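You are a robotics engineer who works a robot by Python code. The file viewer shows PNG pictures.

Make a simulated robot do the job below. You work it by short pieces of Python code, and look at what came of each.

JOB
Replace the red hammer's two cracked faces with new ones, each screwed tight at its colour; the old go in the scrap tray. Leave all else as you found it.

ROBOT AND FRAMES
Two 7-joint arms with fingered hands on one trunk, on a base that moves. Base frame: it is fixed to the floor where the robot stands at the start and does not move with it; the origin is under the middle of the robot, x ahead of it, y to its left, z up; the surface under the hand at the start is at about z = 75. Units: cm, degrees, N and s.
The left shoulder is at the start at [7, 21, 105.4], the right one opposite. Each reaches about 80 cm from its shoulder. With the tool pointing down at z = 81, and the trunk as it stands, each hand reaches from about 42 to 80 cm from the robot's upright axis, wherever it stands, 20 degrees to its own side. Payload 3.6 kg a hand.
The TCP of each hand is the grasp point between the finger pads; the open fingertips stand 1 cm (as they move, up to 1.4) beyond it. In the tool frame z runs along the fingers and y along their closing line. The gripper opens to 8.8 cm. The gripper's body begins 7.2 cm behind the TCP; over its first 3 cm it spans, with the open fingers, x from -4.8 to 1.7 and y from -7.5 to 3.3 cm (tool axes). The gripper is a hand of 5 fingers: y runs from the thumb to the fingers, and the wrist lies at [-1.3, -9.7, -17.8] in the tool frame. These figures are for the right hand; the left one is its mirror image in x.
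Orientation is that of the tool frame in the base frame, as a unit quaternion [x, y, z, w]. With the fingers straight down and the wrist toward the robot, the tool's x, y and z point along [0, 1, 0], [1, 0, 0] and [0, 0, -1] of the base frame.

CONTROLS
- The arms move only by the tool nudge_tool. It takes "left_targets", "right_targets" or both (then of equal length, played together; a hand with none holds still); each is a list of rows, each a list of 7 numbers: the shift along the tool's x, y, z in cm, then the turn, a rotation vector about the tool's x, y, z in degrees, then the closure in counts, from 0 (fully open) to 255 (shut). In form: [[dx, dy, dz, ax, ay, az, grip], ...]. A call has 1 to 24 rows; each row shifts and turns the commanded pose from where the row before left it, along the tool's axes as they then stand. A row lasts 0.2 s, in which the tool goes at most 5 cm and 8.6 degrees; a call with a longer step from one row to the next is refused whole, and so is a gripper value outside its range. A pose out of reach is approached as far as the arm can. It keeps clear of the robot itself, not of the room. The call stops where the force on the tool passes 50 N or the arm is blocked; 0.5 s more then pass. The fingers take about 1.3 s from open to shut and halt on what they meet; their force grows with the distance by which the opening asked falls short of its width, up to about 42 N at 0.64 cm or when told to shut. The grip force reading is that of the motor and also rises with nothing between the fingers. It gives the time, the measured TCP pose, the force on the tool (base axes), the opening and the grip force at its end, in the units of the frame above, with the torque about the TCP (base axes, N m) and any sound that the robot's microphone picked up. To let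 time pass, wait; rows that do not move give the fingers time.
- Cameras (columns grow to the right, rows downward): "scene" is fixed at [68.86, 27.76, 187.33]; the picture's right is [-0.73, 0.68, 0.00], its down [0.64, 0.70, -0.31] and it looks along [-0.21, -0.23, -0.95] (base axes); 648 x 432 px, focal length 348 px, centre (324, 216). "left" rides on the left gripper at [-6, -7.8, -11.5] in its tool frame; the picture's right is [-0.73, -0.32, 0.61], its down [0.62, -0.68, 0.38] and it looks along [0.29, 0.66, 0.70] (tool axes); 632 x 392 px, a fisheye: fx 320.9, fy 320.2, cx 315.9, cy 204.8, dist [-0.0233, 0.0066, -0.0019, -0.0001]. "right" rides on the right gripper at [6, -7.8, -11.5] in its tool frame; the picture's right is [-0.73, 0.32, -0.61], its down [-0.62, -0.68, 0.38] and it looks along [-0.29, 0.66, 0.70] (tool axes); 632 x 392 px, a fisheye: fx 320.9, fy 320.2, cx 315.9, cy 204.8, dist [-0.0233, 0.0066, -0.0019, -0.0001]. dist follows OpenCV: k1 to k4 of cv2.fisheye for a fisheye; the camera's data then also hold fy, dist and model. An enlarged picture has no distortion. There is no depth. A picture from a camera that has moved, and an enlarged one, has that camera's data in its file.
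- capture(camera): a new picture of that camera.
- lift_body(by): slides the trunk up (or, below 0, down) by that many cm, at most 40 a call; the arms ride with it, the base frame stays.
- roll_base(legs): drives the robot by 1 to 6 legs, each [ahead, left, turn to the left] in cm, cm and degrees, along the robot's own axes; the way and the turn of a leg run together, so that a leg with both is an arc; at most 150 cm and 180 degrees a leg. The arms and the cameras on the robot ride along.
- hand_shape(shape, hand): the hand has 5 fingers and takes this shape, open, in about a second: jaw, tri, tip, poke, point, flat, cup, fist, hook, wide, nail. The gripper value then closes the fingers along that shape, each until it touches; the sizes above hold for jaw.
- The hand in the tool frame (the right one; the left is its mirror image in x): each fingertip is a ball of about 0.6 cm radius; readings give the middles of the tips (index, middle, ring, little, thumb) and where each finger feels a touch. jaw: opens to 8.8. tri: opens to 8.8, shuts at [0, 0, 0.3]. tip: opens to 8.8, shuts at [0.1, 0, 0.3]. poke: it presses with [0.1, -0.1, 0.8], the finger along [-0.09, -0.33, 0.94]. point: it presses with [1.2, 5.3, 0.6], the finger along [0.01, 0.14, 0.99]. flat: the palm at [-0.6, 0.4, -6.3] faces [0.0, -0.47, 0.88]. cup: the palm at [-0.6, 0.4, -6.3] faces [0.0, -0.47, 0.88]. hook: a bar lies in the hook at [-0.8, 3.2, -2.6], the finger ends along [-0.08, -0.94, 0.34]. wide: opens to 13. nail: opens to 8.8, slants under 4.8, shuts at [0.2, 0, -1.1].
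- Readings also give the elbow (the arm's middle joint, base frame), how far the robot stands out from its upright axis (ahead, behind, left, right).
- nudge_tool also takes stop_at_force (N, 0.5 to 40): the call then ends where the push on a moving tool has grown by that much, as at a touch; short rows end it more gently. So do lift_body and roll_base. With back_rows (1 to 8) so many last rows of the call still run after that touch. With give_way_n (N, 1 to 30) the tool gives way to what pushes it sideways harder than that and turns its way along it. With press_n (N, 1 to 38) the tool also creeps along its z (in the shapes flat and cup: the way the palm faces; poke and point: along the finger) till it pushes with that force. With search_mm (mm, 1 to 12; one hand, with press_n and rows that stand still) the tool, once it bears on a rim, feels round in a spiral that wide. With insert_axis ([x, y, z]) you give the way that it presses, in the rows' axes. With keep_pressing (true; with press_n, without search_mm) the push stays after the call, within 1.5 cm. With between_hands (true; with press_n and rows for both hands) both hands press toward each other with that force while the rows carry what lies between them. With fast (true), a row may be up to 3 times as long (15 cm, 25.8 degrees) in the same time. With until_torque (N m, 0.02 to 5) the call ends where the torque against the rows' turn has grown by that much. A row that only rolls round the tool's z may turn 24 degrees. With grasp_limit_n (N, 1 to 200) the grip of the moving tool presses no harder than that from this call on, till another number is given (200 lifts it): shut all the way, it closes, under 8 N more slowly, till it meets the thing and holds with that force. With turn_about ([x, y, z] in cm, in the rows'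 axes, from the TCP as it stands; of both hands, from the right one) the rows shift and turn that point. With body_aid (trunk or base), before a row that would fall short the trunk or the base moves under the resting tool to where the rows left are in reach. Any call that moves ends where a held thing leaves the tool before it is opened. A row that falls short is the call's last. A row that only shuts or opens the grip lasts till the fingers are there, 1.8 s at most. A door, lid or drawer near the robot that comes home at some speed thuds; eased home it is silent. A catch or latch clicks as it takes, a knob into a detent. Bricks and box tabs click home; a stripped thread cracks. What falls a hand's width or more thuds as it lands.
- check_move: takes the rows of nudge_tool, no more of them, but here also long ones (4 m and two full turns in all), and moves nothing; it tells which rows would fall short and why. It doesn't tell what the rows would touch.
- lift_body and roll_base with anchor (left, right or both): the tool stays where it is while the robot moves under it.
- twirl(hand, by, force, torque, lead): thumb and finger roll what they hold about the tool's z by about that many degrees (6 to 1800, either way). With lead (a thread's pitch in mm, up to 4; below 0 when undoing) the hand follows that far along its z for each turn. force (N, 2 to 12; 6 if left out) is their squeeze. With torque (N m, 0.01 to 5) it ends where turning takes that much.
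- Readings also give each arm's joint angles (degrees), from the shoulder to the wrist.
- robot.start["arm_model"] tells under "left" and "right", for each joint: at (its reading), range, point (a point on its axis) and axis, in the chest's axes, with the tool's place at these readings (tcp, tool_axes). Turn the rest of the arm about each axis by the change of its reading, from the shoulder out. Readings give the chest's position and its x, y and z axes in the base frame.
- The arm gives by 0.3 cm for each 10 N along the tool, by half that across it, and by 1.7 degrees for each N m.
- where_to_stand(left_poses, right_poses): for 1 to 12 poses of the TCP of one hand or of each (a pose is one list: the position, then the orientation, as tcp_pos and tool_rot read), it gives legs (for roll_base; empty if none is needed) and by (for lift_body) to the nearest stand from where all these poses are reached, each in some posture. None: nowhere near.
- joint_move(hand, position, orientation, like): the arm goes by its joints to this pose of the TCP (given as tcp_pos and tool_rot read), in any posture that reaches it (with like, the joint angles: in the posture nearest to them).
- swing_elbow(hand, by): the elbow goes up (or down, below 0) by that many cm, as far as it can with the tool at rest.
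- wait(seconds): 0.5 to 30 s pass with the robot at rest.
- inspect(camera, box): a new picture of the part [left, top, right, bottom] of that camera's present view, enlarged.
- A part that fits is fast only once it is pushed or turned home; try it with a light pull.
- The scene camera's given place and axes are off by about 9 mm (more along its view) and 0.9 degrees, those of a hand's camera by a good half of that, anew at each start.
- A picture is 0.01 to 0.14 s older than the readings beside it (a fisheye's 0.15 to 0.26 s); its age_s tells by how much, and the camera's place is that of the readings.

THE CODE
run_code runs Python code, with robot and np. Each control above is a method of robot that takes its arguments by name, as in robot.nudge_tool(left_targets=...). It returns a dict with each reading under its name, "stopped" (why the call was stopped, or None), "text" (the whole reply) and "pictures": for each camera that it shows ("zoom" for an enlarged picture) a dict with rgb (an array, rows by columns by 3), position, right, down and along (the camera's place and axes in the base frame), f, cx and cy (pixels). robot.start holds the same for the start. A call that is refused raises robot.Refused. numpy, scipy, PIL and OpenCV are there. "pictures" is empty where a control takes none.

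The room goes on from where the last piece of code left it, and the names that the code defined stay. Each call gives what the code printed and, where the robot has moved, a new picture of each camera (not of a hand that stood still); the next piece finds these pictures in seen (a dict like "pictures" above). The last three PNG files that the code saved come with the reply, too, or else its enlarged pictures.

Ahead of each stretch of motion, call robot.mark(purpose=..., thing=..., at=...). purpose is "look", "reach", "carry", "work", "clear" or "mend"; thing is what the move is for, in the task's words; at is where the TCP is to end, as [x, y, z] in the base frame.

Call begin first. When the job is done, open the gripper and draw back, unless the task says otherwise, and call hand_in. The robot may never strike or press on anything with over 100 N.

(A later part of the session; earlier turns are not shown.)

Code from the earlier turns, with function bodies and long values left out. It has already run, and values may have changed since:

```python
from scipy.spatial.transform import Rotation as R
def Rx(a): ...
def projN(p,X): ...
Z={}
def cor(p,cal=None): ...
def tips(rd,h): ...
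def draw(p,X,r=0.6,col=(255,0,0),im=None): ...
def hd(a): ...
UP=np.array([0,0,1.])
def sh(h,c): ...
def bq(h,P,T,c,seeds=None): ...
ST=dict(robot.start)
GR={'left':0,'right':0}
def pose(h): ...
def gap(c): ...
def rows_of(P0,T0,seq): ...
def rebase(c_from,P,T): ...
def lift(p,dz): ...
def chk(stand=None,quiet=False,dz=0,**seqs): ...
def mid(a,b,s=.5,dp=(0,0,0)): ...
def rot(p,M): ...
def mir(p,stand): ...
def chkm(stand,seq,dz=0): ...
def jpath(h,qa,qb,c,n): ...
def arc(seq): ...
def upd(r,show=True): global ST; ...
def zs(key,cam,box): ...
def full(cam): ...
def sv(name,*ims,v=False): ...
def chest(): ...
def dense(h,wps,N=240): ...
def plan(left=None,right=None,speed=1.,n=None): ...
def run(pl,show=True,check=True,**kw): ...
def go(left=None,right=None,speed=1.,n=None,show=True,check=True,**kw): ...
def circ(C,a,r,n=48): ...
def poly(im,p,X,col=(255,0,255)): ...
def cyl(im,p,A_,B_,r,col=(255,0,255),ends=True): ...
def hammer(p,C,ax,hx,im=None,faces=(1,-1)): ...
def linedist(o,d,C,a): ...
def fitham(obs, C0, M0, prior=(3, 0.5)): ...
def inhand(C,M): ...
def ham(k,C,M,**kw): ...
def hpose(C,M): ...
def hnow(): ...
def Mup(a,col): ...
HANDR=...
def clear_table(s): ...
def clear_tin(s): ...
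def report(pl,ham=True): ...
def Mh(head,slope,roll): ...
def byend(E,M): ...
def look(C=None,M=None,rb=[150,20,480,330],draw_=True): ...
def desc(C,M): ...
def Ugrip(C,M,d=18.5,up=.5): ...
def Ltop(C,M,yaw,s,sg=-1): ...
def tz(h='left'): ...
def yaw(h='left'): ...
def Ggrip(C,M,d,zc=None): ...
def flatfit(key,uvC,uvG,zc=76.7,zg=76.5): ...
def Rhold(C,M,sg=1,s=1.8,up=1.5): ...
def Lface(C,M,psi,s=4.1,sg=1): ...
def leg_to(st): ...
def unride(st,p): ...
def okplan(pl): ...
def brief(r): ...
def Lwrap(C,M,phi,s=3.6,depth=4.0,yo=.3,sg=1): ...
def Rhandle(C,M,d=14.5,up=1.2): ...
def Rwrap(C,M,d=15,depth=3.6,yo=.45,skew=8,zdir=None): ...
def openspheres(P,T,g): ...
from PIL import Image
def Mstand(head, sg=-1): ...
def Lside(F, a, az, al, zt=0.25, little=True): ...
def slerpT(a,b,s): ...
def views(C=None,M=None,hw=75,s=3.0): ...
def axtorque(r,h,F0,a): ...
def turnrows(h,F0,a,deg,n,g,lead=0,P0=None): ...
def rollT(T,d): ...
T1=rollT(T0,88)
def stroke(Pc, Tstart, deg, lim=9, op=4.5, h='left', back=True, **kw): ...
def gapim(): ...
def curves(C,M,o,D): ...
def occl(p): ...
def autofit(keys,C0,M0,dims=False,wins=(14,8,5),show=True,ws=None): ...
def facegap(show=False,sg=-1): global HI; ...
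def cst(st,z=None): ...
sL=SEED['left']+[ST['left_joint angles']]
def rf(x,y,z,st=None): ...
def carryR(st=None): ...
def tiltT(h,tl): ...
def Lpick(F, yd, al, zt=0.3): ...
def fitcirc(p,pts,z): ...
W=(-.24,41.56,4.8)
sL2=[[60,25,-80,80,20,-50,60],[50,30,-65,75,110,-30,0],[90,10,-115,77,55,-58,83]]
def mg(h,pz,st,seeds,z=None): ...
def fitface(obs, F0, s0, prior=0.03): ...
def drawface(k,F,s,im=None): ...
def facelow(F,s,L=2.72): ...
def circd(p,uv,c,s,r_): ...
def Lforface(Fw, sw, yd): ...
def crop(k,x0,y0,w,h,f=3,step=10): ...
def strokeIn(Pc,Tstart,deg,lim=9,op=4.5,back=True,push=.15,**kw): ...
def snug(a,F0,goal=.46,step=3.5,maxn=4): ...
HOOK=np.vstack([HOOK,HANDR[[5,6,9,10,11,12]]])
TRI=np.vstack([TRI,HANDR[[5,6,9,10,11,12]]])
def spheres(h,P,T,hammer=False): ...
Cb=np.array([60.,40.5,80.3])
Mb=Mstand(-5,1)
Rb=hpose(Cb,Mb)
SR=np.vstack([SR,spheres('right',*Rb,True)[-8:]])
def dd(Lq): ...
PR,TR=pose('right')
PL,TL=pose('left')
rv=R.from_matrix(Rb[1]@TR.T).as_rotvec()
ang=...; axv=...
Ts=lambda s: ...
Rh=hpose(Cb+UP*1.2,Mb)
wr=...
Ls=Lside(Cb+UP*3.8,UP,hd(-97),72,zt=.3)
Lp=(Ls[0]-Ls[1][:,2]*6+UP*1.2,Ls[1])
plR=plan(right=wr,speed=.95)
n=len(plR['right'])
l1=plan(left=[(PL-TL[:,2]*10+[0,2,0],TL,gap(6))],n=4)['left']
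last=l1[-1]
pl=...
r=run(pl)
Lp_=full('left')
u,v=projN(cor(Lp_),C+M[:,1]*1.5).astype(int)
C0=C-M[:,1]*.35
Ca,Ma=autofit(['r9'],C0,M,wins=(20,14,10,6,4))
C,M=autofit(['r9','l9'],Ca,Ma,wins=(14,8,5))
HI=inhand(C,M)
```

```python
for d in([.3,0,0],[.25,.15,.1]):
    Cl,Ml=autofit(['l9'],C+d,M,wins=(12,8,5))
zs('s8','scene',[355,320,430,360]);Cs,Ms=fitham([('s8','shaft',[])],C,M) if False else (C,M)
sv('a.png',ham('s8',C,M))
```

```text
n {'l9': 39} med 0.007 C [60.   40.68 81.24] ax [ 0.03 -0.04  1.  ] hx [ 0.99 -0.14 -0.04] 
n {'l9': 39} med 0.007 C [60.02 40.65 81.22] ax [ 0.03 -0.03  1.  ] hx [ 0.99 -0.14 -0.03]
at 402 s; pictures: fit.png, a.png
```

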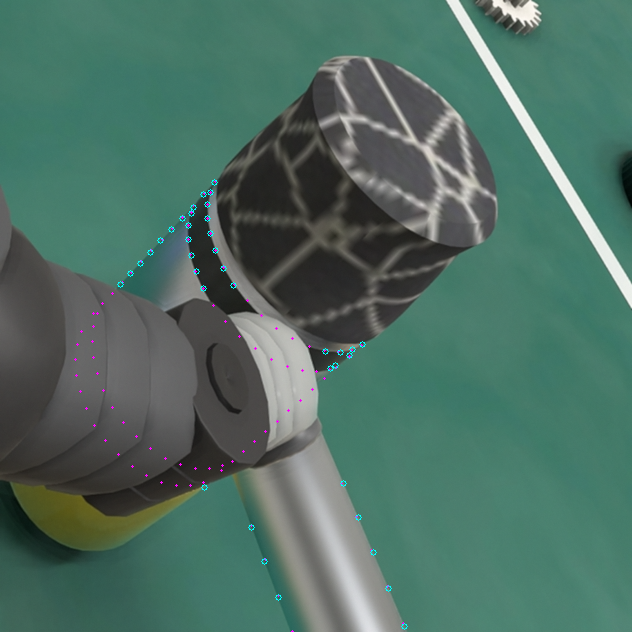

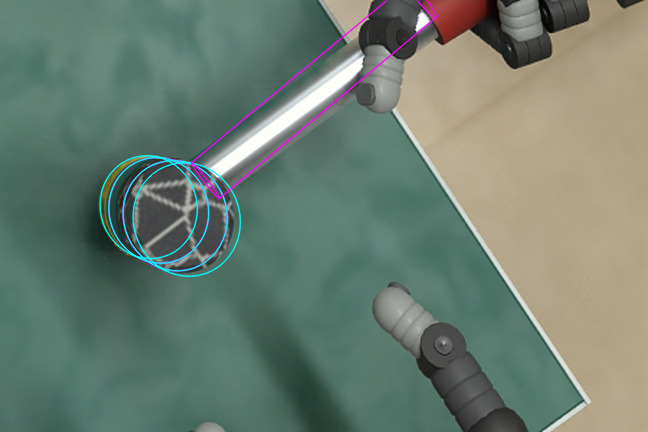

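```python
PR,TR=pose('right');OFF=np.array([.2,0,.1])
Rb=hpose(np.array([59.85,40.65,80.05]),Mstand(-5.5,1));print(Rb[0]-PR)
Fp=np.array([60.05,40.62,84.0]);Ls=Lside(Fp,UP,hd(-97),72,zt=.3)
pl=plan(left=[(Ls[0]-Ls[1][:,2]*2,Ls[1],gap(5)),(*Ls,gap(4.7))],right=[(*Rb,255)],speed=.45)
n=len(pl['left']);pr=plan(right=[(*Rb,255)],n=n-2)['right'];pl['right']=pr+[pr[-1]]*2;print(okplan(pl))
robot.mark(purpose='reach',thing='cracked black face',at=list(map(float,Ls[0])))
r=run(pl);print(pose('left')[0]-Ls[0],tips(ST,'left')[[0,1,4]])
zs('r9','right',[90,0,250,40]);C,M=autofit(['r9'],*hnow(),wins=(16,12,8,5));HI=inhand(C,M);print(C+M[:,1]*3.8+OFF)
tp=tips(ST,'left');zs('s8','scene',[358,325,400,361]);zs('l9','left',[240,200,400,360])
sv('a.png',draw(cor(Z['s8']),tp[[0,1,4]],im=ham('s8',C+OFF,M)),draw(cor(Z['l9']),tp[[0,1,4]],im=ham('l9',C+OFF,M)))
```

```text
[ 0.02  0.23 -1.26]
every row is in reach
t 403.3 stopped: None
   right_touch [[0.87, 1.96, -5.42], [-0.88, -1.04, -5.3], [-2.2, -1.52, -5.62], [-3.63, -0.81, -4.51], [4.13, 0.95, -4.87]]
   left joints allow a turn about the tool's z of [40.0, -30.0]
   right joints allow a turn about the tool's z of [50.0, -40.0]
   stops so far 1, the hardest at 52 N
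  left [59.99 40.87 84.07] F [0.4, 0.3, 0.0] M [0.0, 0.03, 0.02] gap 4.68 gf 0.0 q [66, 23, -97, 63, 13, 20, 136]
  right [46.17 45.22 85.02] F [0.4, 0.5, -4.4] M [0.17, 0.27, 0.0] gap 0.22 gf 42.7 q [4, 12, -27, 81, 142, -48, 46]
[-0.09 -0.03 -0.02] [[62.81 40.04 84.61]
 [62.97 40.43 83.34]
 [57.   41.03 84.03]]
n {'r9': 26} med 0.008 C [59.98 40.64 80.32] ax [-0. -0.  1.] hx [ 0.99 -0.11  0.  ] 
[60.16 40.63 84.22]
at 403 s; pictures: scene, right, left, fit.png, a.png
```

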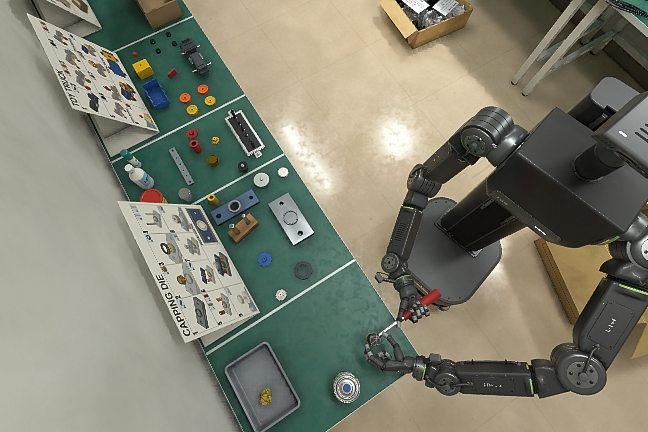

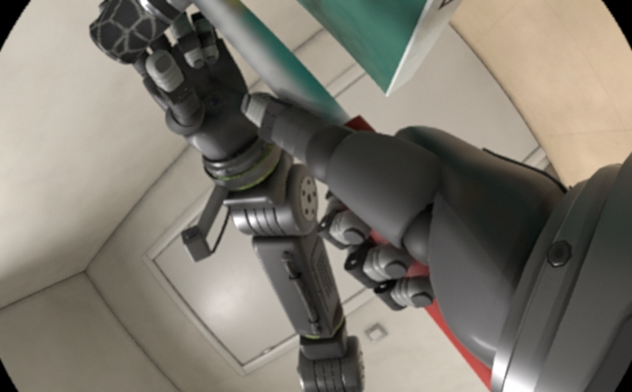

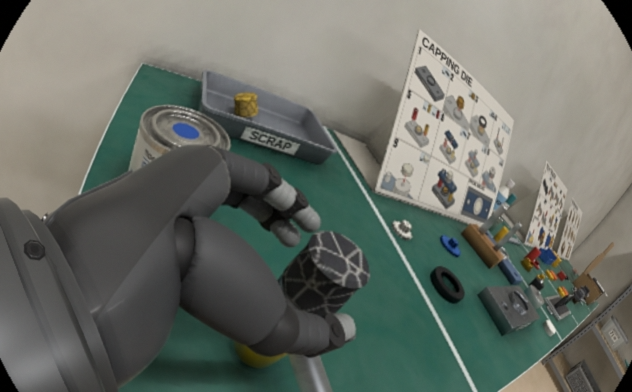

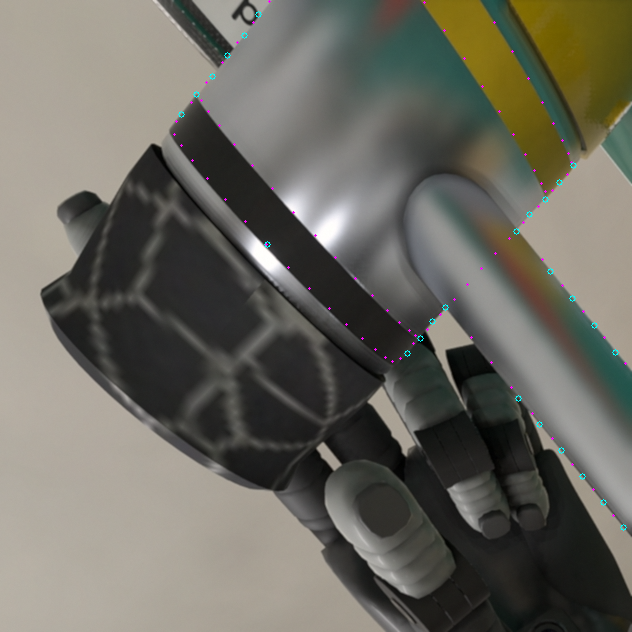

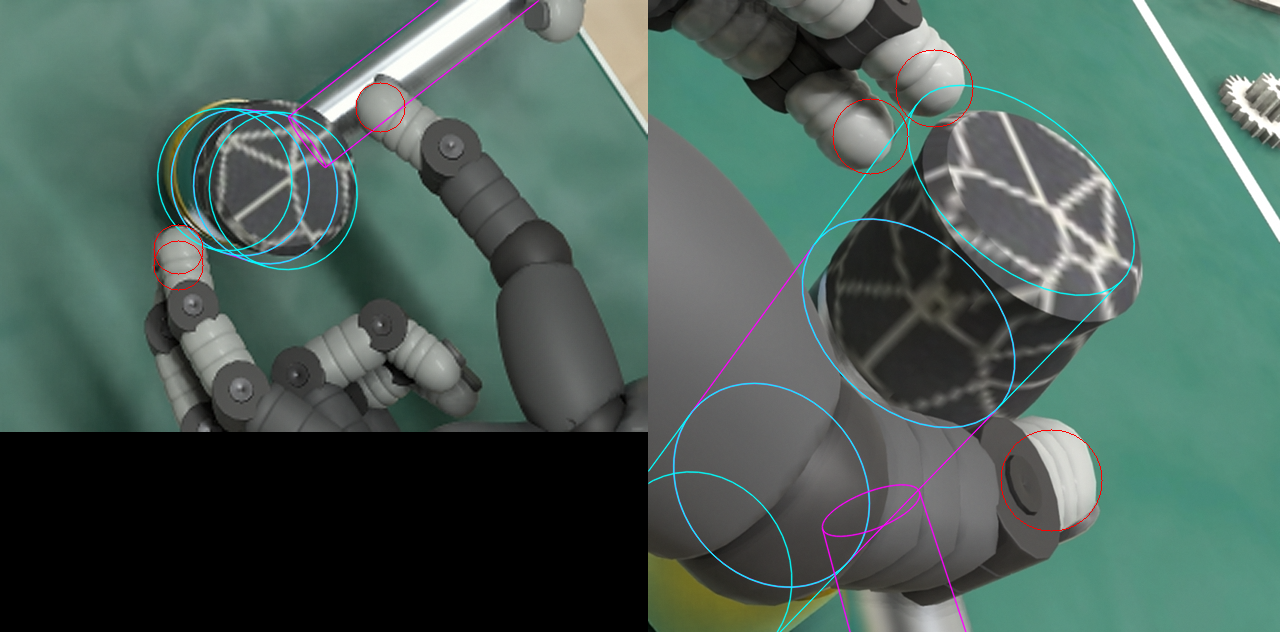

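```python
robot.mark(purpose='work',thing='cracked black face',at=list(map(float,pose('left')[0])))
r=upd(robot.nudge_tool(left_targets=[[0,0,0,0,0,0,255],[0,0,0,0,0,0,255]],grasp_limit_n=200));GR['left']=255
tp=tips(ST,'left');F0=(tp[4]+(tp[0]+tp[1])/2)/2;print(F0,r['left_fingertips'])
L0=pose('left');s0=zs('s6','scene',[358,325,394,355])
if np.linalg.norm(r['left_force'])<6:
    seq=turnrows('left',F0,UP,38,13,255,P0=L0,lead=.125)
    for a,b in((0,4),(4,13)):
        r=run({'left':seq[a:b]},show=False)
        print(b,r['stopped'],'tq L %.2f R %.2f'%(axtorque(r,'left',F0,UP),axtorque(r,'right',F0,UP)),'F',r['left_force'],r['right_force'],np.array(r['left_fingertips'])[[0,1,4]].tolist(),r['left_finger_force'])
        if r['stopped'] or np.linalg.norm(r['left_force'])>10:break
sv('a.png',s0,zs('s6','scene',[358,325,394,355]))
```

```text
t 405.1 stopped: None
   left_mean force [-0.04, 0.31, -0.04]
   left_touch [[-0.66, 1.79, 0.34], [0.62, 1.78, 0.45], None, None, [0.0, -1.56, 0.3]]
   right_mean force [0.09, -0.3, -4.92]
   right_touch [[0.92, 1.97, -5.52], [-0.85, -1.0, -5.33], [-2.18, -1.53, -5.55], [-3.6, -0.82, -4.5], [4.14, 1.0, -4.9]]
   left joints allow a turn about the tool's z of [40.0, -30.0]
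   stops so far 1, the hardest at 52 N
  left [59.96 40.92 84.07] F [-0.8, 1.4, 0.5] M [0.03, 0.01, -0.08] gap 2.21 gf 42.0 q [66, 23, -97, 63, 13, 20, 136]
  right [46.19 45.19 85.01] F [0.3, -1.4, -4.4] M [0.12, 0.27, -0.04] gap 0.22 gf 42.2 q [4, 12, -27, 81, 142, -48, 46]
[60.05 40.68 83.98] [[-0.68, 2.01, 0.29], [0.7, 2.04, 0.28], [2.1, -0.68, -5.07], [2.99, -0.7, -5.61], [0.02, -1.79, 0.21]]
4 None tq L -0.34 R 0.33 F [-4.7, 3.9, 1.3] [4.2, -3.7, -5.3] [[-0.5, 2.07, 0.29], [0.7, 2.04, 0.28], [0.14, -1.75, 0.21]] 42.1
13 None tq L -0.05 R -0.03 F [-6.8, 3.2, 2.8] [5.1, -1.4, -3.4] [[-0.46, 2.04, 0.26], [0.86, 2.0, 0.26], [0.14, -1.75, 0.21]] 42.1
at 409 s; pictures: scene, left, a.png
```

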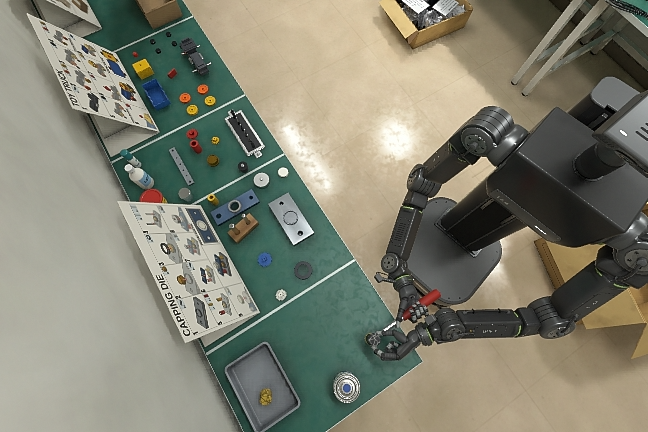

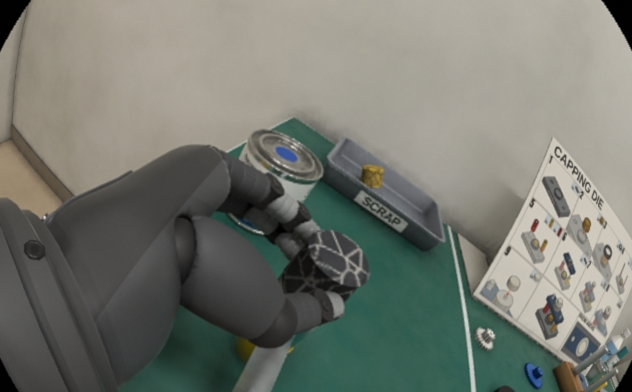

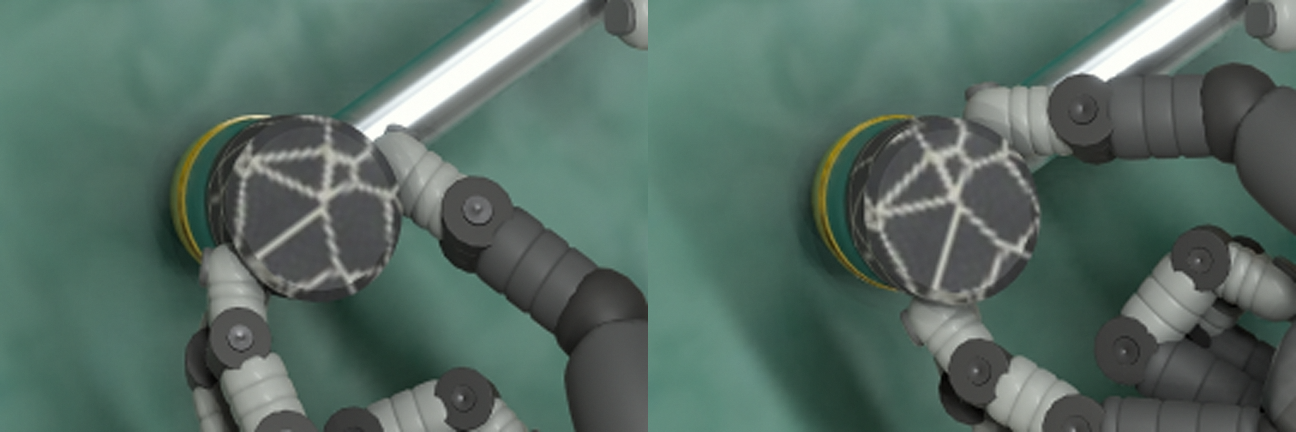

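```python
PL0=pose('left')[0]
r=upd(robot.nudge_tool(left_targets=[[0,0,0,0,0,0,gap(5.1)]]));GR['left']=gap(5.1);print(pose('left')[0]-PL0)
zs('r9','right',[110,0,290,6]);C,M=autofit(['r9'],*hnow(),wins=(16,12,8,5));HI=inhand(C,M)
Fp=C+M[:,1]*4.0+[.08,0,0];print(Fp)
Lc=Fp+UP*.3
pl=plan(left=[(*Lpick(Fp+UP*.4,8,42),gap(5.2)),(*Lpick(Fp+UP*.4,-35,12),gap(5.2)),(Lc,T1,gap(4.6))],speed=.95);report(pl,False);print(len(pl['left']),okplan(pl))
r=run(pl);print(pose('left')[0]-Lc)
zs('l9','left',[280,215,440,375]);Cl,Ml=autofit(['l9'],C,M,wins=(16,12,8,5));print(Cl+Ml[:,1]*4)
```

```text
t 411.1 stopped: None
   left_mean force [-0.34, 0.52, -0.02]
   right_mean force [0.58, -0.71, -4.39]
   right_touch [[0.85, 1.98, -5.55], [-0.84, -1.0, -5.39], [-2.31, -1.57, -5.57], [-3.54, -0.75, -4.46], [4.16, 1.01, -5.0]]
   left joints allow a turn about the tool's z of [320.0, -140.0]
   stops so far 1, the hardest at 52 N
  left [59.61 40.9  84.14] F [-0.7, 0.1, -1.3] M [-0.01, 0.03, 0.01] gap 5.39 gf 0.1 q [26, 13, -47, 89, -16, -30, 123]
  right [46.23 45.23 85.04] F [0.0, 0.1, -3.8] M [0.14, 0.21, -0.01] gap 0.23 gf 41.9 q [4, 12, -27, 80, 142, -48, 46]
[-0.02  0.09  0.13]
n {'r9': 33} med 0.004 C [59.98 40.64 80.41] ax [-0.01 -0.01  1.  ] hx [ 1.   -0.    0.01] 
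[60.01 40.58 84.41]
rows 20
table [6.8 7.5 8.3 9.  9.1 9.1 9.1 9.1 9.1 9.1 9.1 9.1 9.1 9.1 9.  9.  8.9 8.8 8.7 8.7]
tin   [7.9 7.9 7.8 7.6 7.5 7.4 7.4 7.4 7.5 7.7 8.  8.3 8.7 8.7 8.8 8.9 9.  9.2 9.4 9.6]
hands [2.4 3.4 3.6 3.9 4.2 4.4 4.6 4.5 4.5 4.5 4.5 4.6 4.8 5.  5.2 5.5 5.8 6.1 6.4 6.6]
20 every row is in reach
t 415.8 stopped: None
   right_touch [[0.96, 2.03, -5.57], [-0.89, -1.04, -5.34], [-2.18, -1.51, -5.57], [-3.68, -0.75, -4.47], [4.08, 1.02, -5.02]]
   left joints allow a turn about the tool's z of [10.0, -140.0]
   stops so far 1, the hardest at 52 N
  left [60.42 40.41 84.42] F [-0.7, -0.4, -0.1] M [-0.02, 0.02, -0.04] gap 4.62 gf 0.1 q [73, 3, -77, 42, 101, -63, -58]
  right [46.24 45.22 85.04] F [-0.6, -1.2, -5.1] M [0.12, 0.18, 0.0] gap 0.23 gf 41.9 q [4, 12, -27, 81, 142, -48, 46]
[ 0.41 -0.17 -0.29]
n {'l9': 65} med 0.005 C [60.13 40.38 80.07] ax [-0.01 -0.02  1.  ] hx [ 1.   -0.01  0.01] 
[60.1  40.31 84.06]
at 416 s; pictures: scene, left, fit.png
```

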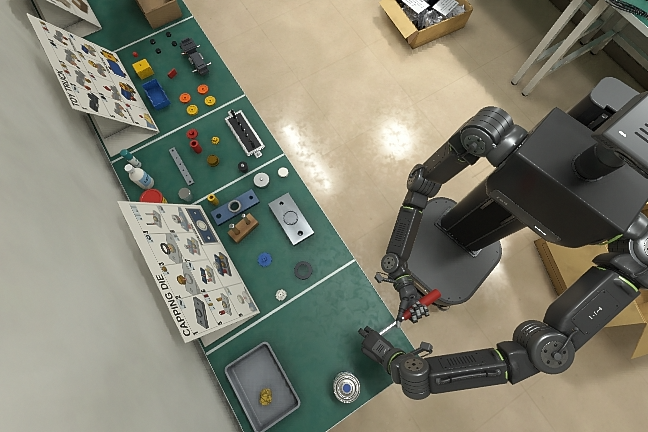

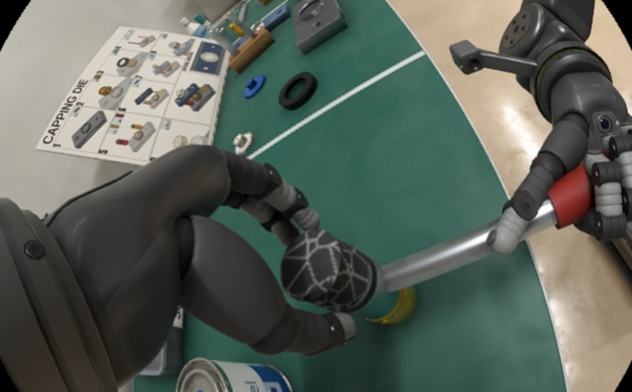

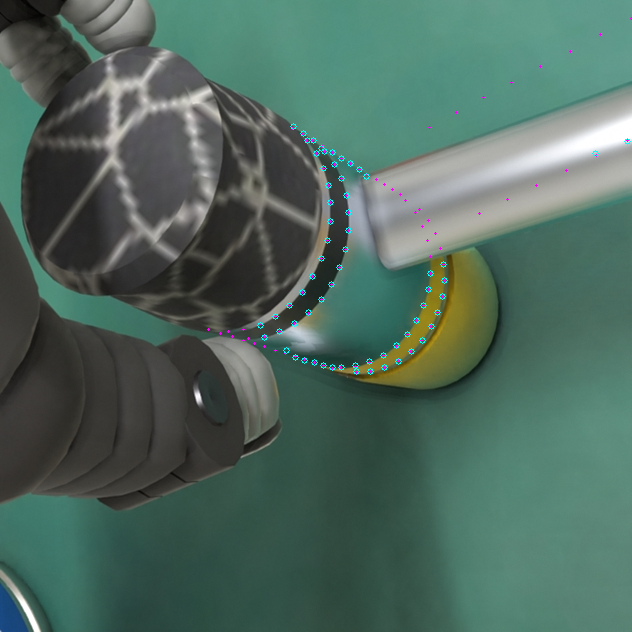

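```python
zs('r9','right',[110,0,290,6])
C,M=autofit(['r9'],np.array([59.95,40.6,80.15]),Mstand(-6,1),wins=(20,14,8,5));HI=inhand(C,M);ia=np.array(Image.open('fit.png'))
Cl,Ml=autofit(['l9'],Cl,Mstand(-6,1),wins=(16,12,8,5));sv('fit.png',ia,np.array(Image.open('fit.png')))
```

```text
n {'r9': 84} med 0.005 C [59.92 40.59 80.04] ax [-0.01 -0.01  1.  ] hx [ 0.99 -0.13  0.01] 
n {'l9': 75} med 0.008 C [60.18 40.33 79.93] ax [-0.01 -0.02  1.  ] hx [ 0.99 -0.15  0.  ]
at 416 s; pictures: fit.png
```

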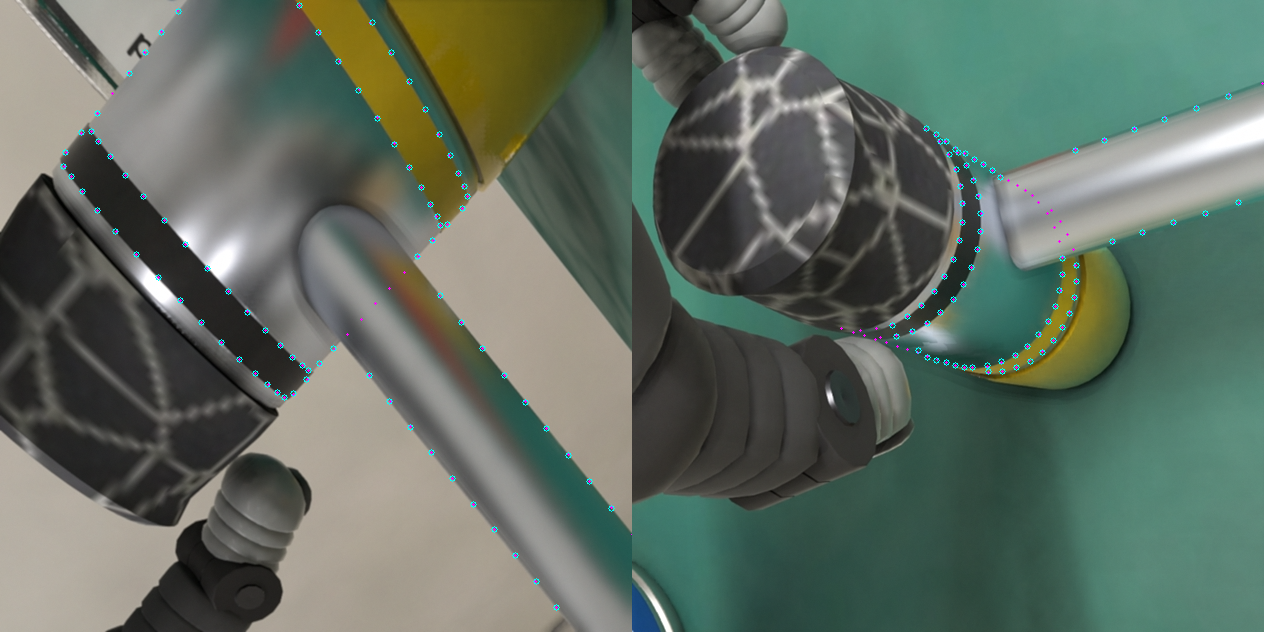

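```python
def gapB():return zs('r9','right',[90,10,210,70])[100:480,100:520]
def track():
    global HI
    zs('r9','right',[110,0,290,6]);C,M=hnow()
    if M[2,1]<-.9 or M[2,1]>.9:pass
    C,M=autofit(['r9'],C,M,wins=(14,8,5),show=False);HI=inhand(C,M);print('   C',C,'ax',M[:,1].round(3));return C,M
Lc=np.array([60.1,40.42,84.3]);ims=[gapB()]
robot.mark(purpose='work',thing='cracked black face',at=list(map(float,Lc+[0,0,.5])))
for k in range(6):
    r=strokeIn(Lc,T1,-138,back=k>0,push=-.04);Lc=Lc+[0,0,.048]
    C,M=track();ims.append(gapB())
    if r['stopped'] or np.linalg.norm(r['left_force'])>7:break
sv('a.png',ims[0],ims[len(ims)//2],ims[-1])
```

```text
t 419.0 None P [60.08, 40.47, 84.34] F [-3.1, -0.4, 0.9] tq 0.05 gap 2.72 9.0 tips [[-0.67, 2.01, 0.41], [0.78, 1.9, 0.27], [0.09, -2.08, 0.14]] R [2.4, -1.1, -3.0] [46.4, 45.17, 85.02] []
   C [60.3  40.66 80.01] ax [0.01 0.   1.  ]
t 424.6 None P [60.05, 40.42, 84.29] F [1.8, 1.1, 0.5] tq 0.04 gap 2.71 9.1 tips [[-0.83, 1.82, 0.4], [0.76, 1.77, 0.33], [-0.01, -2.19, 0.27]] R [0.2, -1.2, -2.8] [46.35, 45.16, 85.0] []
   C [59.91 40.39 80.12] ax [-0.01 -0.01  1.  ]
t 430.6 None P [60.14, 40.39, 84.62] F [-2.6, 2.0, -0.8] tq 0.05 gap 2.6 9.0 tips [[-0.83, 1.82, 0.4], [0.68, 1.84, 0.27], [0.11, -2.2, 0.28]] R [3.0, -0.9, -2.1] [46.43, 45.15, 85.08] []
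   C [60.2  40.59 80.17] ax [-0.01 -0.01  1.  ]
t 436.5 None P [60.15, 40.37, 84.52] F [-0.1, 0.5, -0.3] tq 0.00 gap 2.66 9.5 tips [[-0.83, 1.82, 0.4], [0.81, 1.88, 0.3], [0.04, -2.12, 0.19]] R [1.6, -1.5, -2.4] [46.39, 45.13, 85.04] []
   C [60.18 40.48 80.27] ax [-0.01 -0.01  1.  ]
t 442.5 None P [59.95, 40.5, 84.36] F [-1.0, 0.9, -0.1] tq 0.01 gap 2.8 8.7 tips [[-0.71, 1.97, 0.26], [0.64, 1.82, 0.28], [-0.1, -2.09, 0.15]] R [1.5, -0.8, -2.5] [46.44, 45.28, 85.07] []
   C [60.08 40.62 80.13] ax [-0.01 -0.01  1.  ]
t 448.5 None P [60.18, 40.46, 84.51] F [-7.0, 1.6, 0.3] tq 0.04 gap 2.66 9.5 tips [[-0.76, 1.94, 0.27], [0.76, 1.81, 0.25], [0.23, -2.17, 0.35]] R [6.6, -2.0, -1.4] [46.52, 45.01, 85.08] []
   C [60.26 40.45 80.26] ax [-0.01 -0.02  1.  ]
at 448 s; pictures: scene, left, a.png
```

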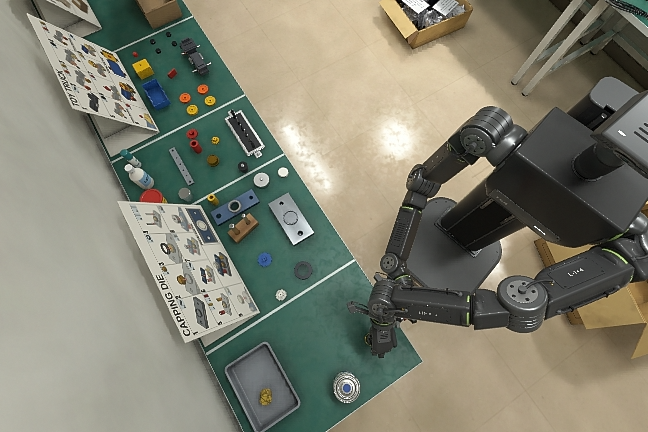

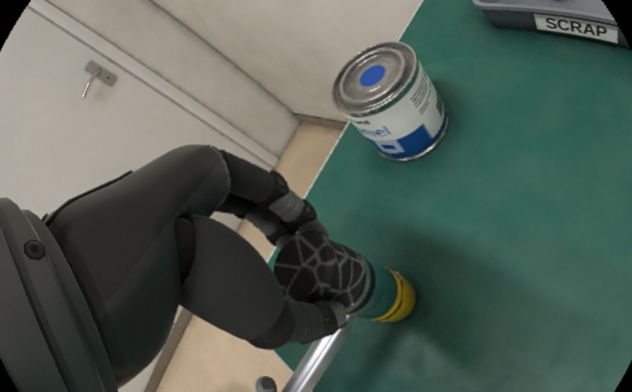

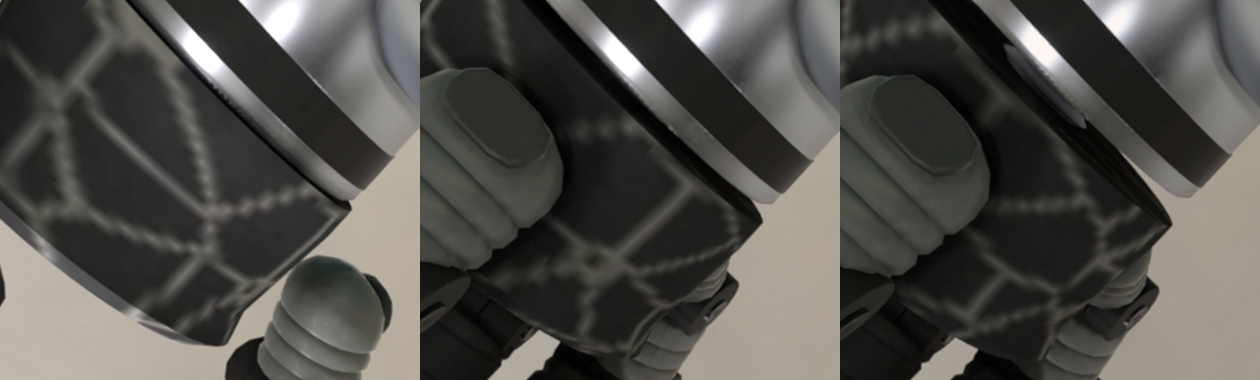

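```python
Lc=np.array([59.98,40.47,Lc[2]]);ims=[]
for k in range(5):
    r=strokeIn(Lc,T1,-138,push=-.04);Lc=Lc+[0,0,.048]
    C,M=track();ims.append(gapB())
    if r['stopped'] or np.linalg.norm(r['left_force'])>8:break
sv('a.png',*ims[-3:])
```

```text
t 455.6 None P [59.83, 40.31, 84.88] F [-1.4, -0.9, -0.3] tq 0.07 gap 2.75 5.9 tips [[-0.68, 2.03, 0.37], [0.83, 2.03, 0.26], [0.18, -2.21, 0.19]] R [0.9, -0.4, -1.7] [46.37, 45.18, 84.94] []
   C [59.91 40.55 80.37] ax [-0.02 -0.02  1.  ]
t 461.4 None P [60.2, 40.49, 84.57] F [-6.5, 0.4, -0.9] tq 0.06 gap 2.62 8.9 tips [[-0.68, 2.03, 0.37], [0.82, 1.88, 0.33], [0.31, -2.04, 0.35]] R [6.1, 0.0, -2.3] [46.49, 45.18, 85.11] []
   C [60.23 40.64 80.45] ax [0.03 0.01 1.  ]
t 468.1 None P [59.84, 40.42, 84.75] F [-1.9, -1.8, 0.2] tq 0.00 gap 2.79 8.9 tips [[-0.77, 2.07, 0.28], [0.66, 2.09, 0.3], [0.14, -1.98, 0.21]] R [1.3, 1.7, -2.7] [46.35, 45.2, 85.09] []
   C [60.15 40.77 80.63] ax [-0.   -0.01  1.  ]
t 474.0 None P [59.93, 40.59, 84.8] F [-4.7, -1.8, -0.3] tq 0.05 gap 2.93 8.6 tips [[-0.77, 2.07, 0.28], [0.77, 2.0, 0.28], [0.18, -2.08, 0.2]] R [4.3, 0.5, -3.6] [46.42, 45.22, 85.11] []
   C [59.93 40.74 80.46] ax [ 0.   -0.01  1.  ]
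t 480.9 None P [59.98, 40.38, 84.82] F [0.1, 0.3, 0.9] tq -0.01 gap 2.74 6.4 tips [[-0.78, 2.21, 0.31], [0.69, 1.95, 0.4], [-0.1, -1.95, 0.29]] R [0.1, -0.3, -3.4] [46.24, 45.03, 84.96] []
   C [59.99 40.54 80.4 ] ax [-0.01 -0.03  1.  ]
at 481 s; pictures: scene, a.png
```

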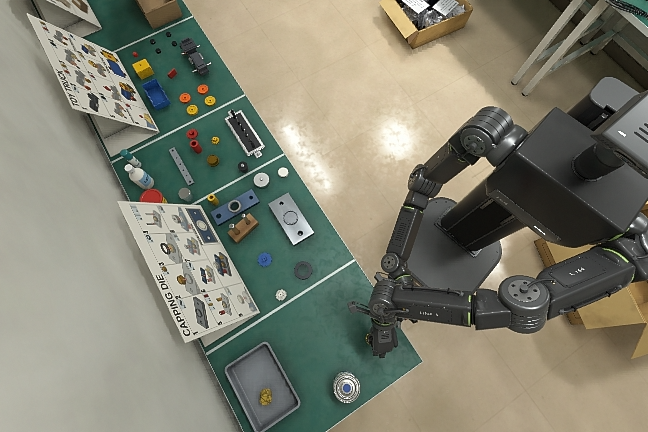

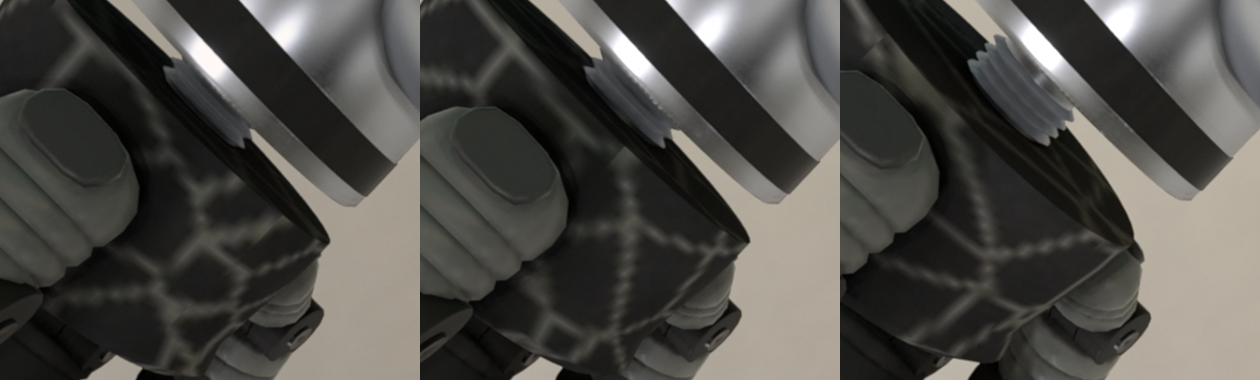

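```python
robot.mark(purpose='carry',thing='cracked black face',at=[91,24,78.2])
r=upd(robot.nudge_tool(left_targets=[[0,0,-.25,0,0,0,255]]*2+[[0,0,-.5,0,0,0,255]]*2,grasp_limit_n=9,stop_at_force=3))
print(r['left_fingertips'])
sv('a.png',zs('r11','right',[40,0,220,130]),zs('l9','left',[250,200,410,360]))
```

```text
t 482.9 stopped: None
   left_touch [[-0.67, 1.71, 0.34], [0.47, 1.63, 0.46], None, None, [-0.12, -1.58, 0.32]]
   right_touch [[0.92, 2.07, -5.61], [-0.92, -1.03, -5.35], [-2.22, -1.52, -5.73], [-3.61, -0.84, -4.64], [3.89, 0.91, -5.09]]
   left joints allow a turn about the tool's z of [90.0, 0.0]
   stops so far 1, the hardest at 52 N
  left [59.96 40.47 86.14] F [0.6, 0.8, -0.2] M [0.0, 0.02, 0.01] gap 2.74 gf 6.4 q [94, -18, -126, 45, 85, -81, 116]
  right [46.25 45.03 84.96] F [0.4, -0.2, -2.5] M [0.07, -0.01, -0.02] gap 0.23 gf 41.5 q [3, 11, -25, 81, 140, -48, 47]
[[-0.69, 2.18, 0.3], [0.76, 1.98, 0.36], [2.12, -0.35, -5.49], [3.03, -0.57, -5.9], [-0.05, -1.98, 0.32]]
at 483 s; pictures: scene, left, a.png
```

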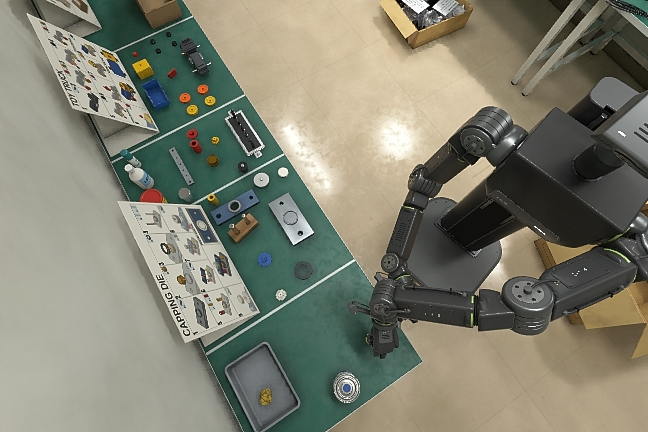

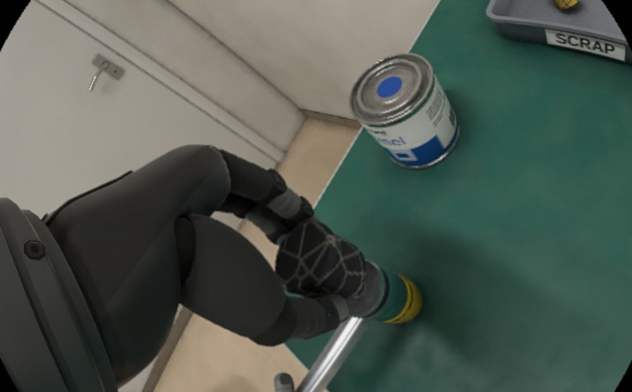

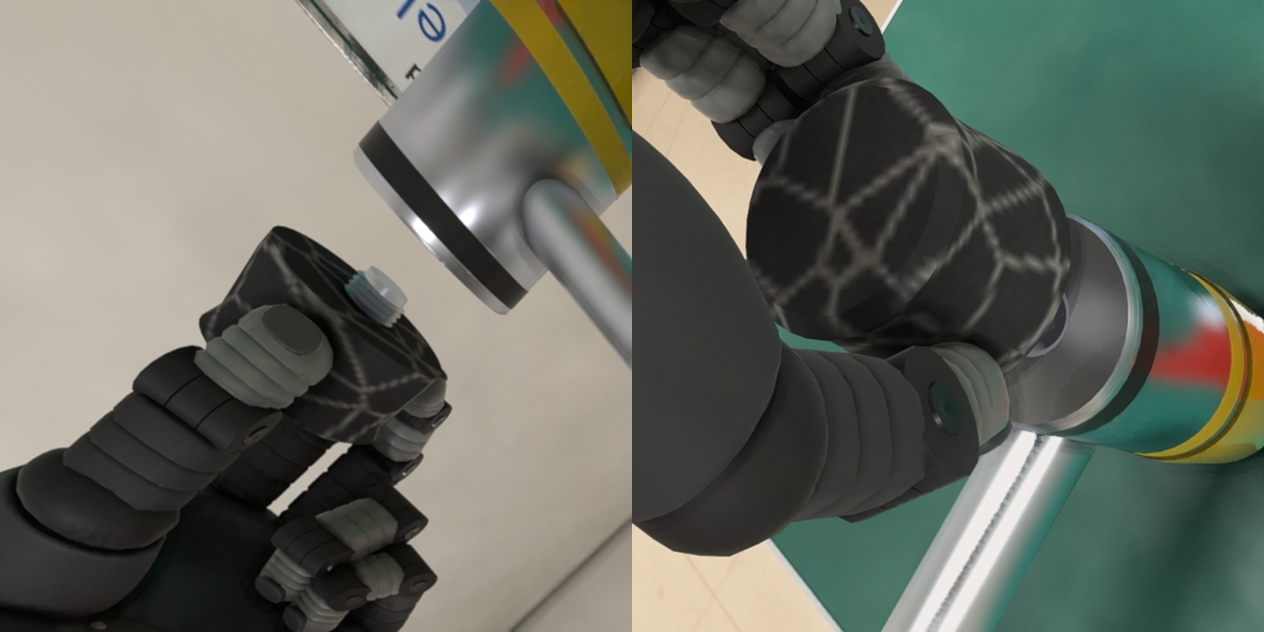

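```python
qR=ST['right_joint angles'];c=chest()
def carryB(Cc,head,el,ro,st=None):
    st=ST['robot x, y, heading'] if st is None else st
    Mc=Mstand(head+st[2],1);Mc=R.from_rotvec(np.cross(Mc[:,0],UP)*np.radians(el)).as_matrix()@Mc@Rx(ro)
    return hpose(rf(*Cc,st),Mc)
for Cc in[(57,-28,96),(58,-26,99)]:
  for head,el,ro in[(-10,0,0),(-10,10,0),(-10,10,-25),(5,10,-25),(-20,10,-25),(0,15,-45)]:
    Rc=carryB(Cc,head,el,ro);s_=spheres('right',*Rc,True);print(Cc,head,el,ro,Rc[0].round(0),'low',(s_[:,2]-s_[:,3]).min().round(1),'wrist',s_[13,:3].round(0),bq('right',*Rc,c,[qR]),chk(quiet=True,right=[Rc])[:60])
```

```text
(57, -28, 96) -10 0 0 [ 45.  24. 101.] low 86.1 wrist [36.  8. 92.] [(28, [-11, 29, 9, 113, 133, -53, 86], [7.0, 5.0, 87.0])] every row is in reach
(57, -28, 96) -10 10 0 [44. 24. 98.] low 82.4 wrist [37.  8. 88.] [(21, [-9, 27, 7, 105, 138, -60, 69], [8.0, 6.0, 87.0])] every row is in reach
(57, -28, 96) -10 10 -25 [45. 25. 96.] low 88.0 wrist [36.  7. 94.] [(29, [-13, 46, 2, 115, 125, -43, 76], [8.0, -1.0, 92.0])] every row is in reach
(57, -28, 96) 5 10 -25 [44. 22. 96.] low 88.0 wrist [40.  2. 94.] [(17, [-7, 53, 0, 103, 139, -64, 66], [11.0, -3.0, 95.0])] every row is in reach
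(57, -28, 96) -20 10 -25 [46. 28. 96.] low 88.0 wrist [34. 11. 94.] [(23, [-13, 48, -5, 121, 116, -24, 83], [8.0, -2.0, 93.0])] every row is in reach
(57, -28, 96) 0 15 -45 [45. 23. 93.] low 86.4 wrist [37.  5. 96.] [(31, [-12, 61, -3, 113, 123, -43, 69], [10.0, -6.0, 99.0])] every row is in reach
(58, -26, 99) -10 0 0 [ 46.  26. 104.] low 89.1 wrist [37. 10. 95.] [(27, [-8, 30, 7, 117, 129, -47, 93], [9.0, 5.0, 87.0])] every row is in reach
(58, -26, 99) -10 10 0 [ 45.  26. 101.] low 85.4 wrist [38. 10. 91.] [(26, [-7, 27, 5, 110, 134, -55, 75], [9.0, 6.0, 86.0])] every row is in reach
(58, -26, 99) -10 10 -25 [46. 27. 99.] low 91.0 wrist [37.  9. 97.] [(25, [-8, 49, -2, 119, 122, -38, 84], [10.0, -2.0, 94.0])] every row is in reach
(58, -26, 99) 5 10 -25 [44. 24. 99.] low 91.0 wrist [41.  4. 97.] [(21, [-3, 53, -1, 107, 136, -60, 73], [12.0, -3.0, 95.0])] every row is in reach
(58, -26, 99) -20 10 -25 [47. 30. 99.] low 91.0 wrist [35. 13. 97.] [(19, [-4, 57, -15, 125, 113, -14, 93], [12.0, -4.0, 96.0])] every row is in reach
(58, -26, 99) 0 15 -45 [45. 25. 96.] low 89.4 wrist [38.  7. 99.] [(27, [-5, 65, -8, 117, 121, -39, 76], [12.0, -7.0, 100.0])] every row is in reach
at 483 s; pictures: scene
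```

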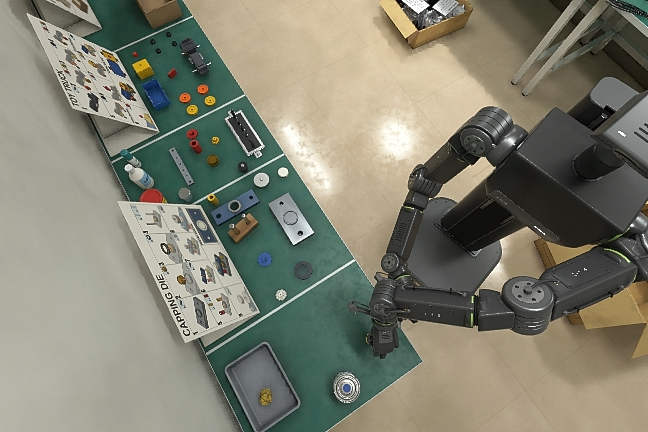

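```python
PL,TL=pose('left');PR,TR=pose('right');Rc=carryB((57,-26,96),-10,5,-15);h0=ST['robot x, y, heading'][2]
Lcar=(rf(63,15,92),tiltT(h0-8,22))
pl=plan(left=[(PL+[0,4,4.5],slerpT(TL,Lcar[1],.25),255),(*Lcar,255)],speed=.85);n=len(pl['left'])
pr=plan(right=[(PR+[-.5,-3,4],slerpT(TR,Rc[1],.1),255),(*Rc,255)],n=n-2)['right'];pl['right']=[(PR,TR,255)]*3+pr;pl['left']+=[pl['left'][-1]]
report(pl);print(okplan(pl))
r=run(pl)
if not r['stopped']:
    r=upd(robot.roll_base(legs=[leg_to((12,22,-10))]));print(ST['robot x, y, heading'])
```

```text
rows 12
table [ 0.1  0.1  0.1  1.3  3.7  5.9  7.8  9.3 10.8 12.4 13.9 14.7]
tin   [ 9.3  9.3  9.3  9.7 10.6 11.9 13.7 15.  16.3 17.8 18.6 18.6]
hands [ 1.4  2.9  4.3  5.   7.3 11.2 11.9 13.7 16.8 21.7 25.9 27.3]
every row is in reach
t 486.1 stopped: None
   left_touch [[-0.71, 1.75, 0.27], [0.44, 1.56, 0.27], None, None, [-0.1, -1.58, 0.23]]
   right_touch [[0.84, 1.94, -5.61], [-0.89, -1.04, -5.48], [-2.16, -1.47, -5.65], [-3.56, -0.8, -4.66], [3.81, 0.84, -5.14]]
   left joints allow a turn about the tool's z of [150.0, -140.0]
   right joints allow a turn about the tool's z of [70.0, -80.0]
   stops so far 1, the hardest at 52 N
  left [60.92 61.77 92.14] F [-0.2, -0.9, -0.5] M [0.03, 0.02, 0.02] gap 2.85 gf 6.5 q [105, 42, -126, 105, 22, -44, 99]
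  right [44.89 26.73 98.07] F [0.0, 0.5, -3.9] M [0.22, 0.19, 0.02] gap 0.23 gf 42.1 q [-12, 49, -4, 117, 140, -37, 71]
t 488.7 stopped: None
   left_touch [[-0.66, 1.74, 0.28], [0.55, 1.6, 0.29], None, None, [-0.19, -1.63, 0.15]]
   right_touch [[0.88, 1.97, -5.57], [-0.94, -0.95, -5.4], [-2.21, -1.53, -5.65], [-3.64, -0.78, -4.59], [3.77, 0.77, -5.13]]
   stops so far 1, the hardest at 52 N
  left [76.7  26.11 92.19] F [0.3, 0.3, -0.6] M [0.0, 0.03, -0.01] gap 2.85 gf 7.0 q [104, 42, -126, 104, 22, -44, 99]
  right [52.24 -3.69 97.93] F [-0.6, 0.4, -4.7] M [0.27, 0.13, 0.01] gap 0.23 gf 41.9 q [-12, 49, -4, 117, 140, -37, 71]
[12.23, 21.26, -9.8]
at 489 s; pictures: scene, right, left
```

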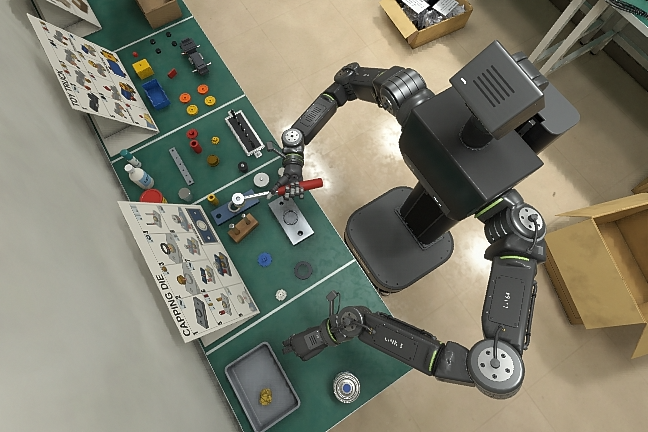

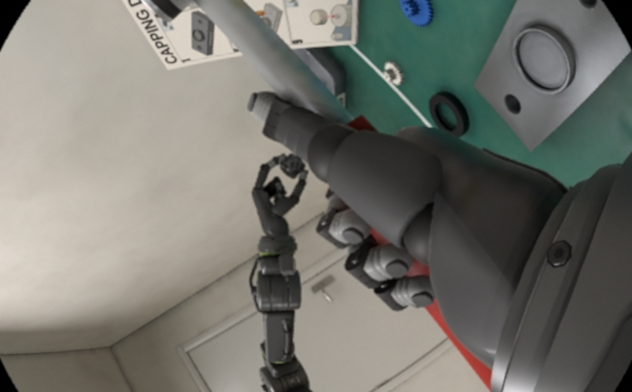

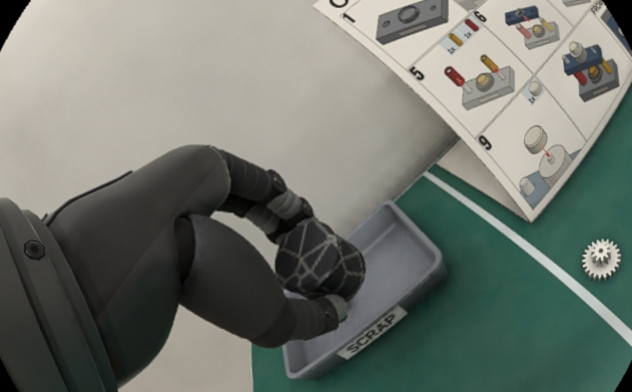

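```python
Tt=tiltT(-15,27);Pt=np.array([91.2,24.5,78.1])
pl=plan(left=[(np.array([87.5,25,86.]),Tt,255),(Pt,Tt,255)],speed=.85);print(okplan(pl))
r=run(pl)
stB=(-.7,-38.5,-10);NB=np.array([53.75,-30.8,75.])
LpB=Lpick(NB+[0,0,1.35],-20,-18);print(bq('left',*LpB,cst(stB),sL)[:2])
Lhov=(LpB[0]-LpB[1][:,2]*4+[0,0,7.5],LpB[1]);Lh0=unride(stB,Lhov);PL,TL=pose('left')
if not r['stopped']:
    robot.mark(purpose='clear',thing='cracked black face',at=list(map(float,Lh0[0])))
    r=upd(robot.nudge_tool(left_targets=[[0,0,0,0,0,0,gap(4.8)]]),False);GR['left']=gap(4.8)
    pl=plan(left=[(PL+[-2,0,6],TL,gap(4.8)),(Lh0[0]+[9,0,3],slerpT(TL,Lh0[1],.6),gap(5)),(*Lh0,gap(5))],speed=.95);report(pl);print(okplan(pl))
    r=run(pl)
sv('a.png',zs('s8','scene',[215,335,320,432]))
```

```text
every row is in reach
t 490.7 stopped: None
   left_touch [[-0.68, 1.75, 0.35], [0.59, 1.49, 0.3], None, None, [-0.06, -1.6, 0.26]]
   right_touch [[0.92, 1.96, -5.6], [-0.92, -1.0, -5.34], [-2.13, -1.49, -5.71], [-3.57, -0.73, -4.57], [3.84, 0.78, -5.09]]
   left joints allow a turn about the tool's z of [20.0, -40.0]
   stops so far 1, the hardest at 52 N
  left [91.16 24.4  78.08] F [-0.9, -0.4, -0.6] M [0.02, 0.01, -0.02] gap 2.77 gf 5.9 q [73, 14, -114, 35, 2, -15, 109]
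  right [52.21 -3.71 97.93] F [0.5, -0.2, -5.4] M [0.27, 0.11, 0.01] gap 0.23 gf 42.0 q [-12, 49, -4, 117, 140, -37, 72]
[(14, [80, 38, -115, 105, 28, -67, 77], [37.0, -7.0, 108.0]), (14, [86, 36, -123, 105, -150, 64, -98], [38.0, -8.0, 110.0])]
rows 9
table [ 2.7  6.5  9.4 11.6 13.3 14.3 14.1 12.8 12. ]
tin   [ 8.7 11.5 13.9 14.8 13.8 13.6 14.1 14.9 14.8]
hands [32.5 31.  29.6 28.6 27.7 26.6 24.8 23.1 22.3]
every row is in reach
t 495.3 stopped: None
   right_touch [[0.88, 1.99, -5.55], [-0.91, -0.97, -5.34], [-2.18, -1.49, -5.69], [-3.61, -0.75, -4.62], [3.74, 0.87, -5.05]]
   left joints allow a turn about the tool's z of [130.0, -70.0]
   stops so far 1, the hardest at 52 N
  left [66.22 27.89 87.91] F [0.2, -0.1, -0.7] M [-0.01, 0.0, 0.0] gap 4.9 gf 0.1 q [106, 36, -125, 116, 46, -68, 80]
  right [52.23 -3.7  97.94] F [-0.7, 0.1, -4.7] M [0.26, 0.12, 0.01] gap 0.23 gf 41.8 q [-12, 49, -4, 117, 140, -37, 71]
at 495 s; pictures: scene, left, a.png
```

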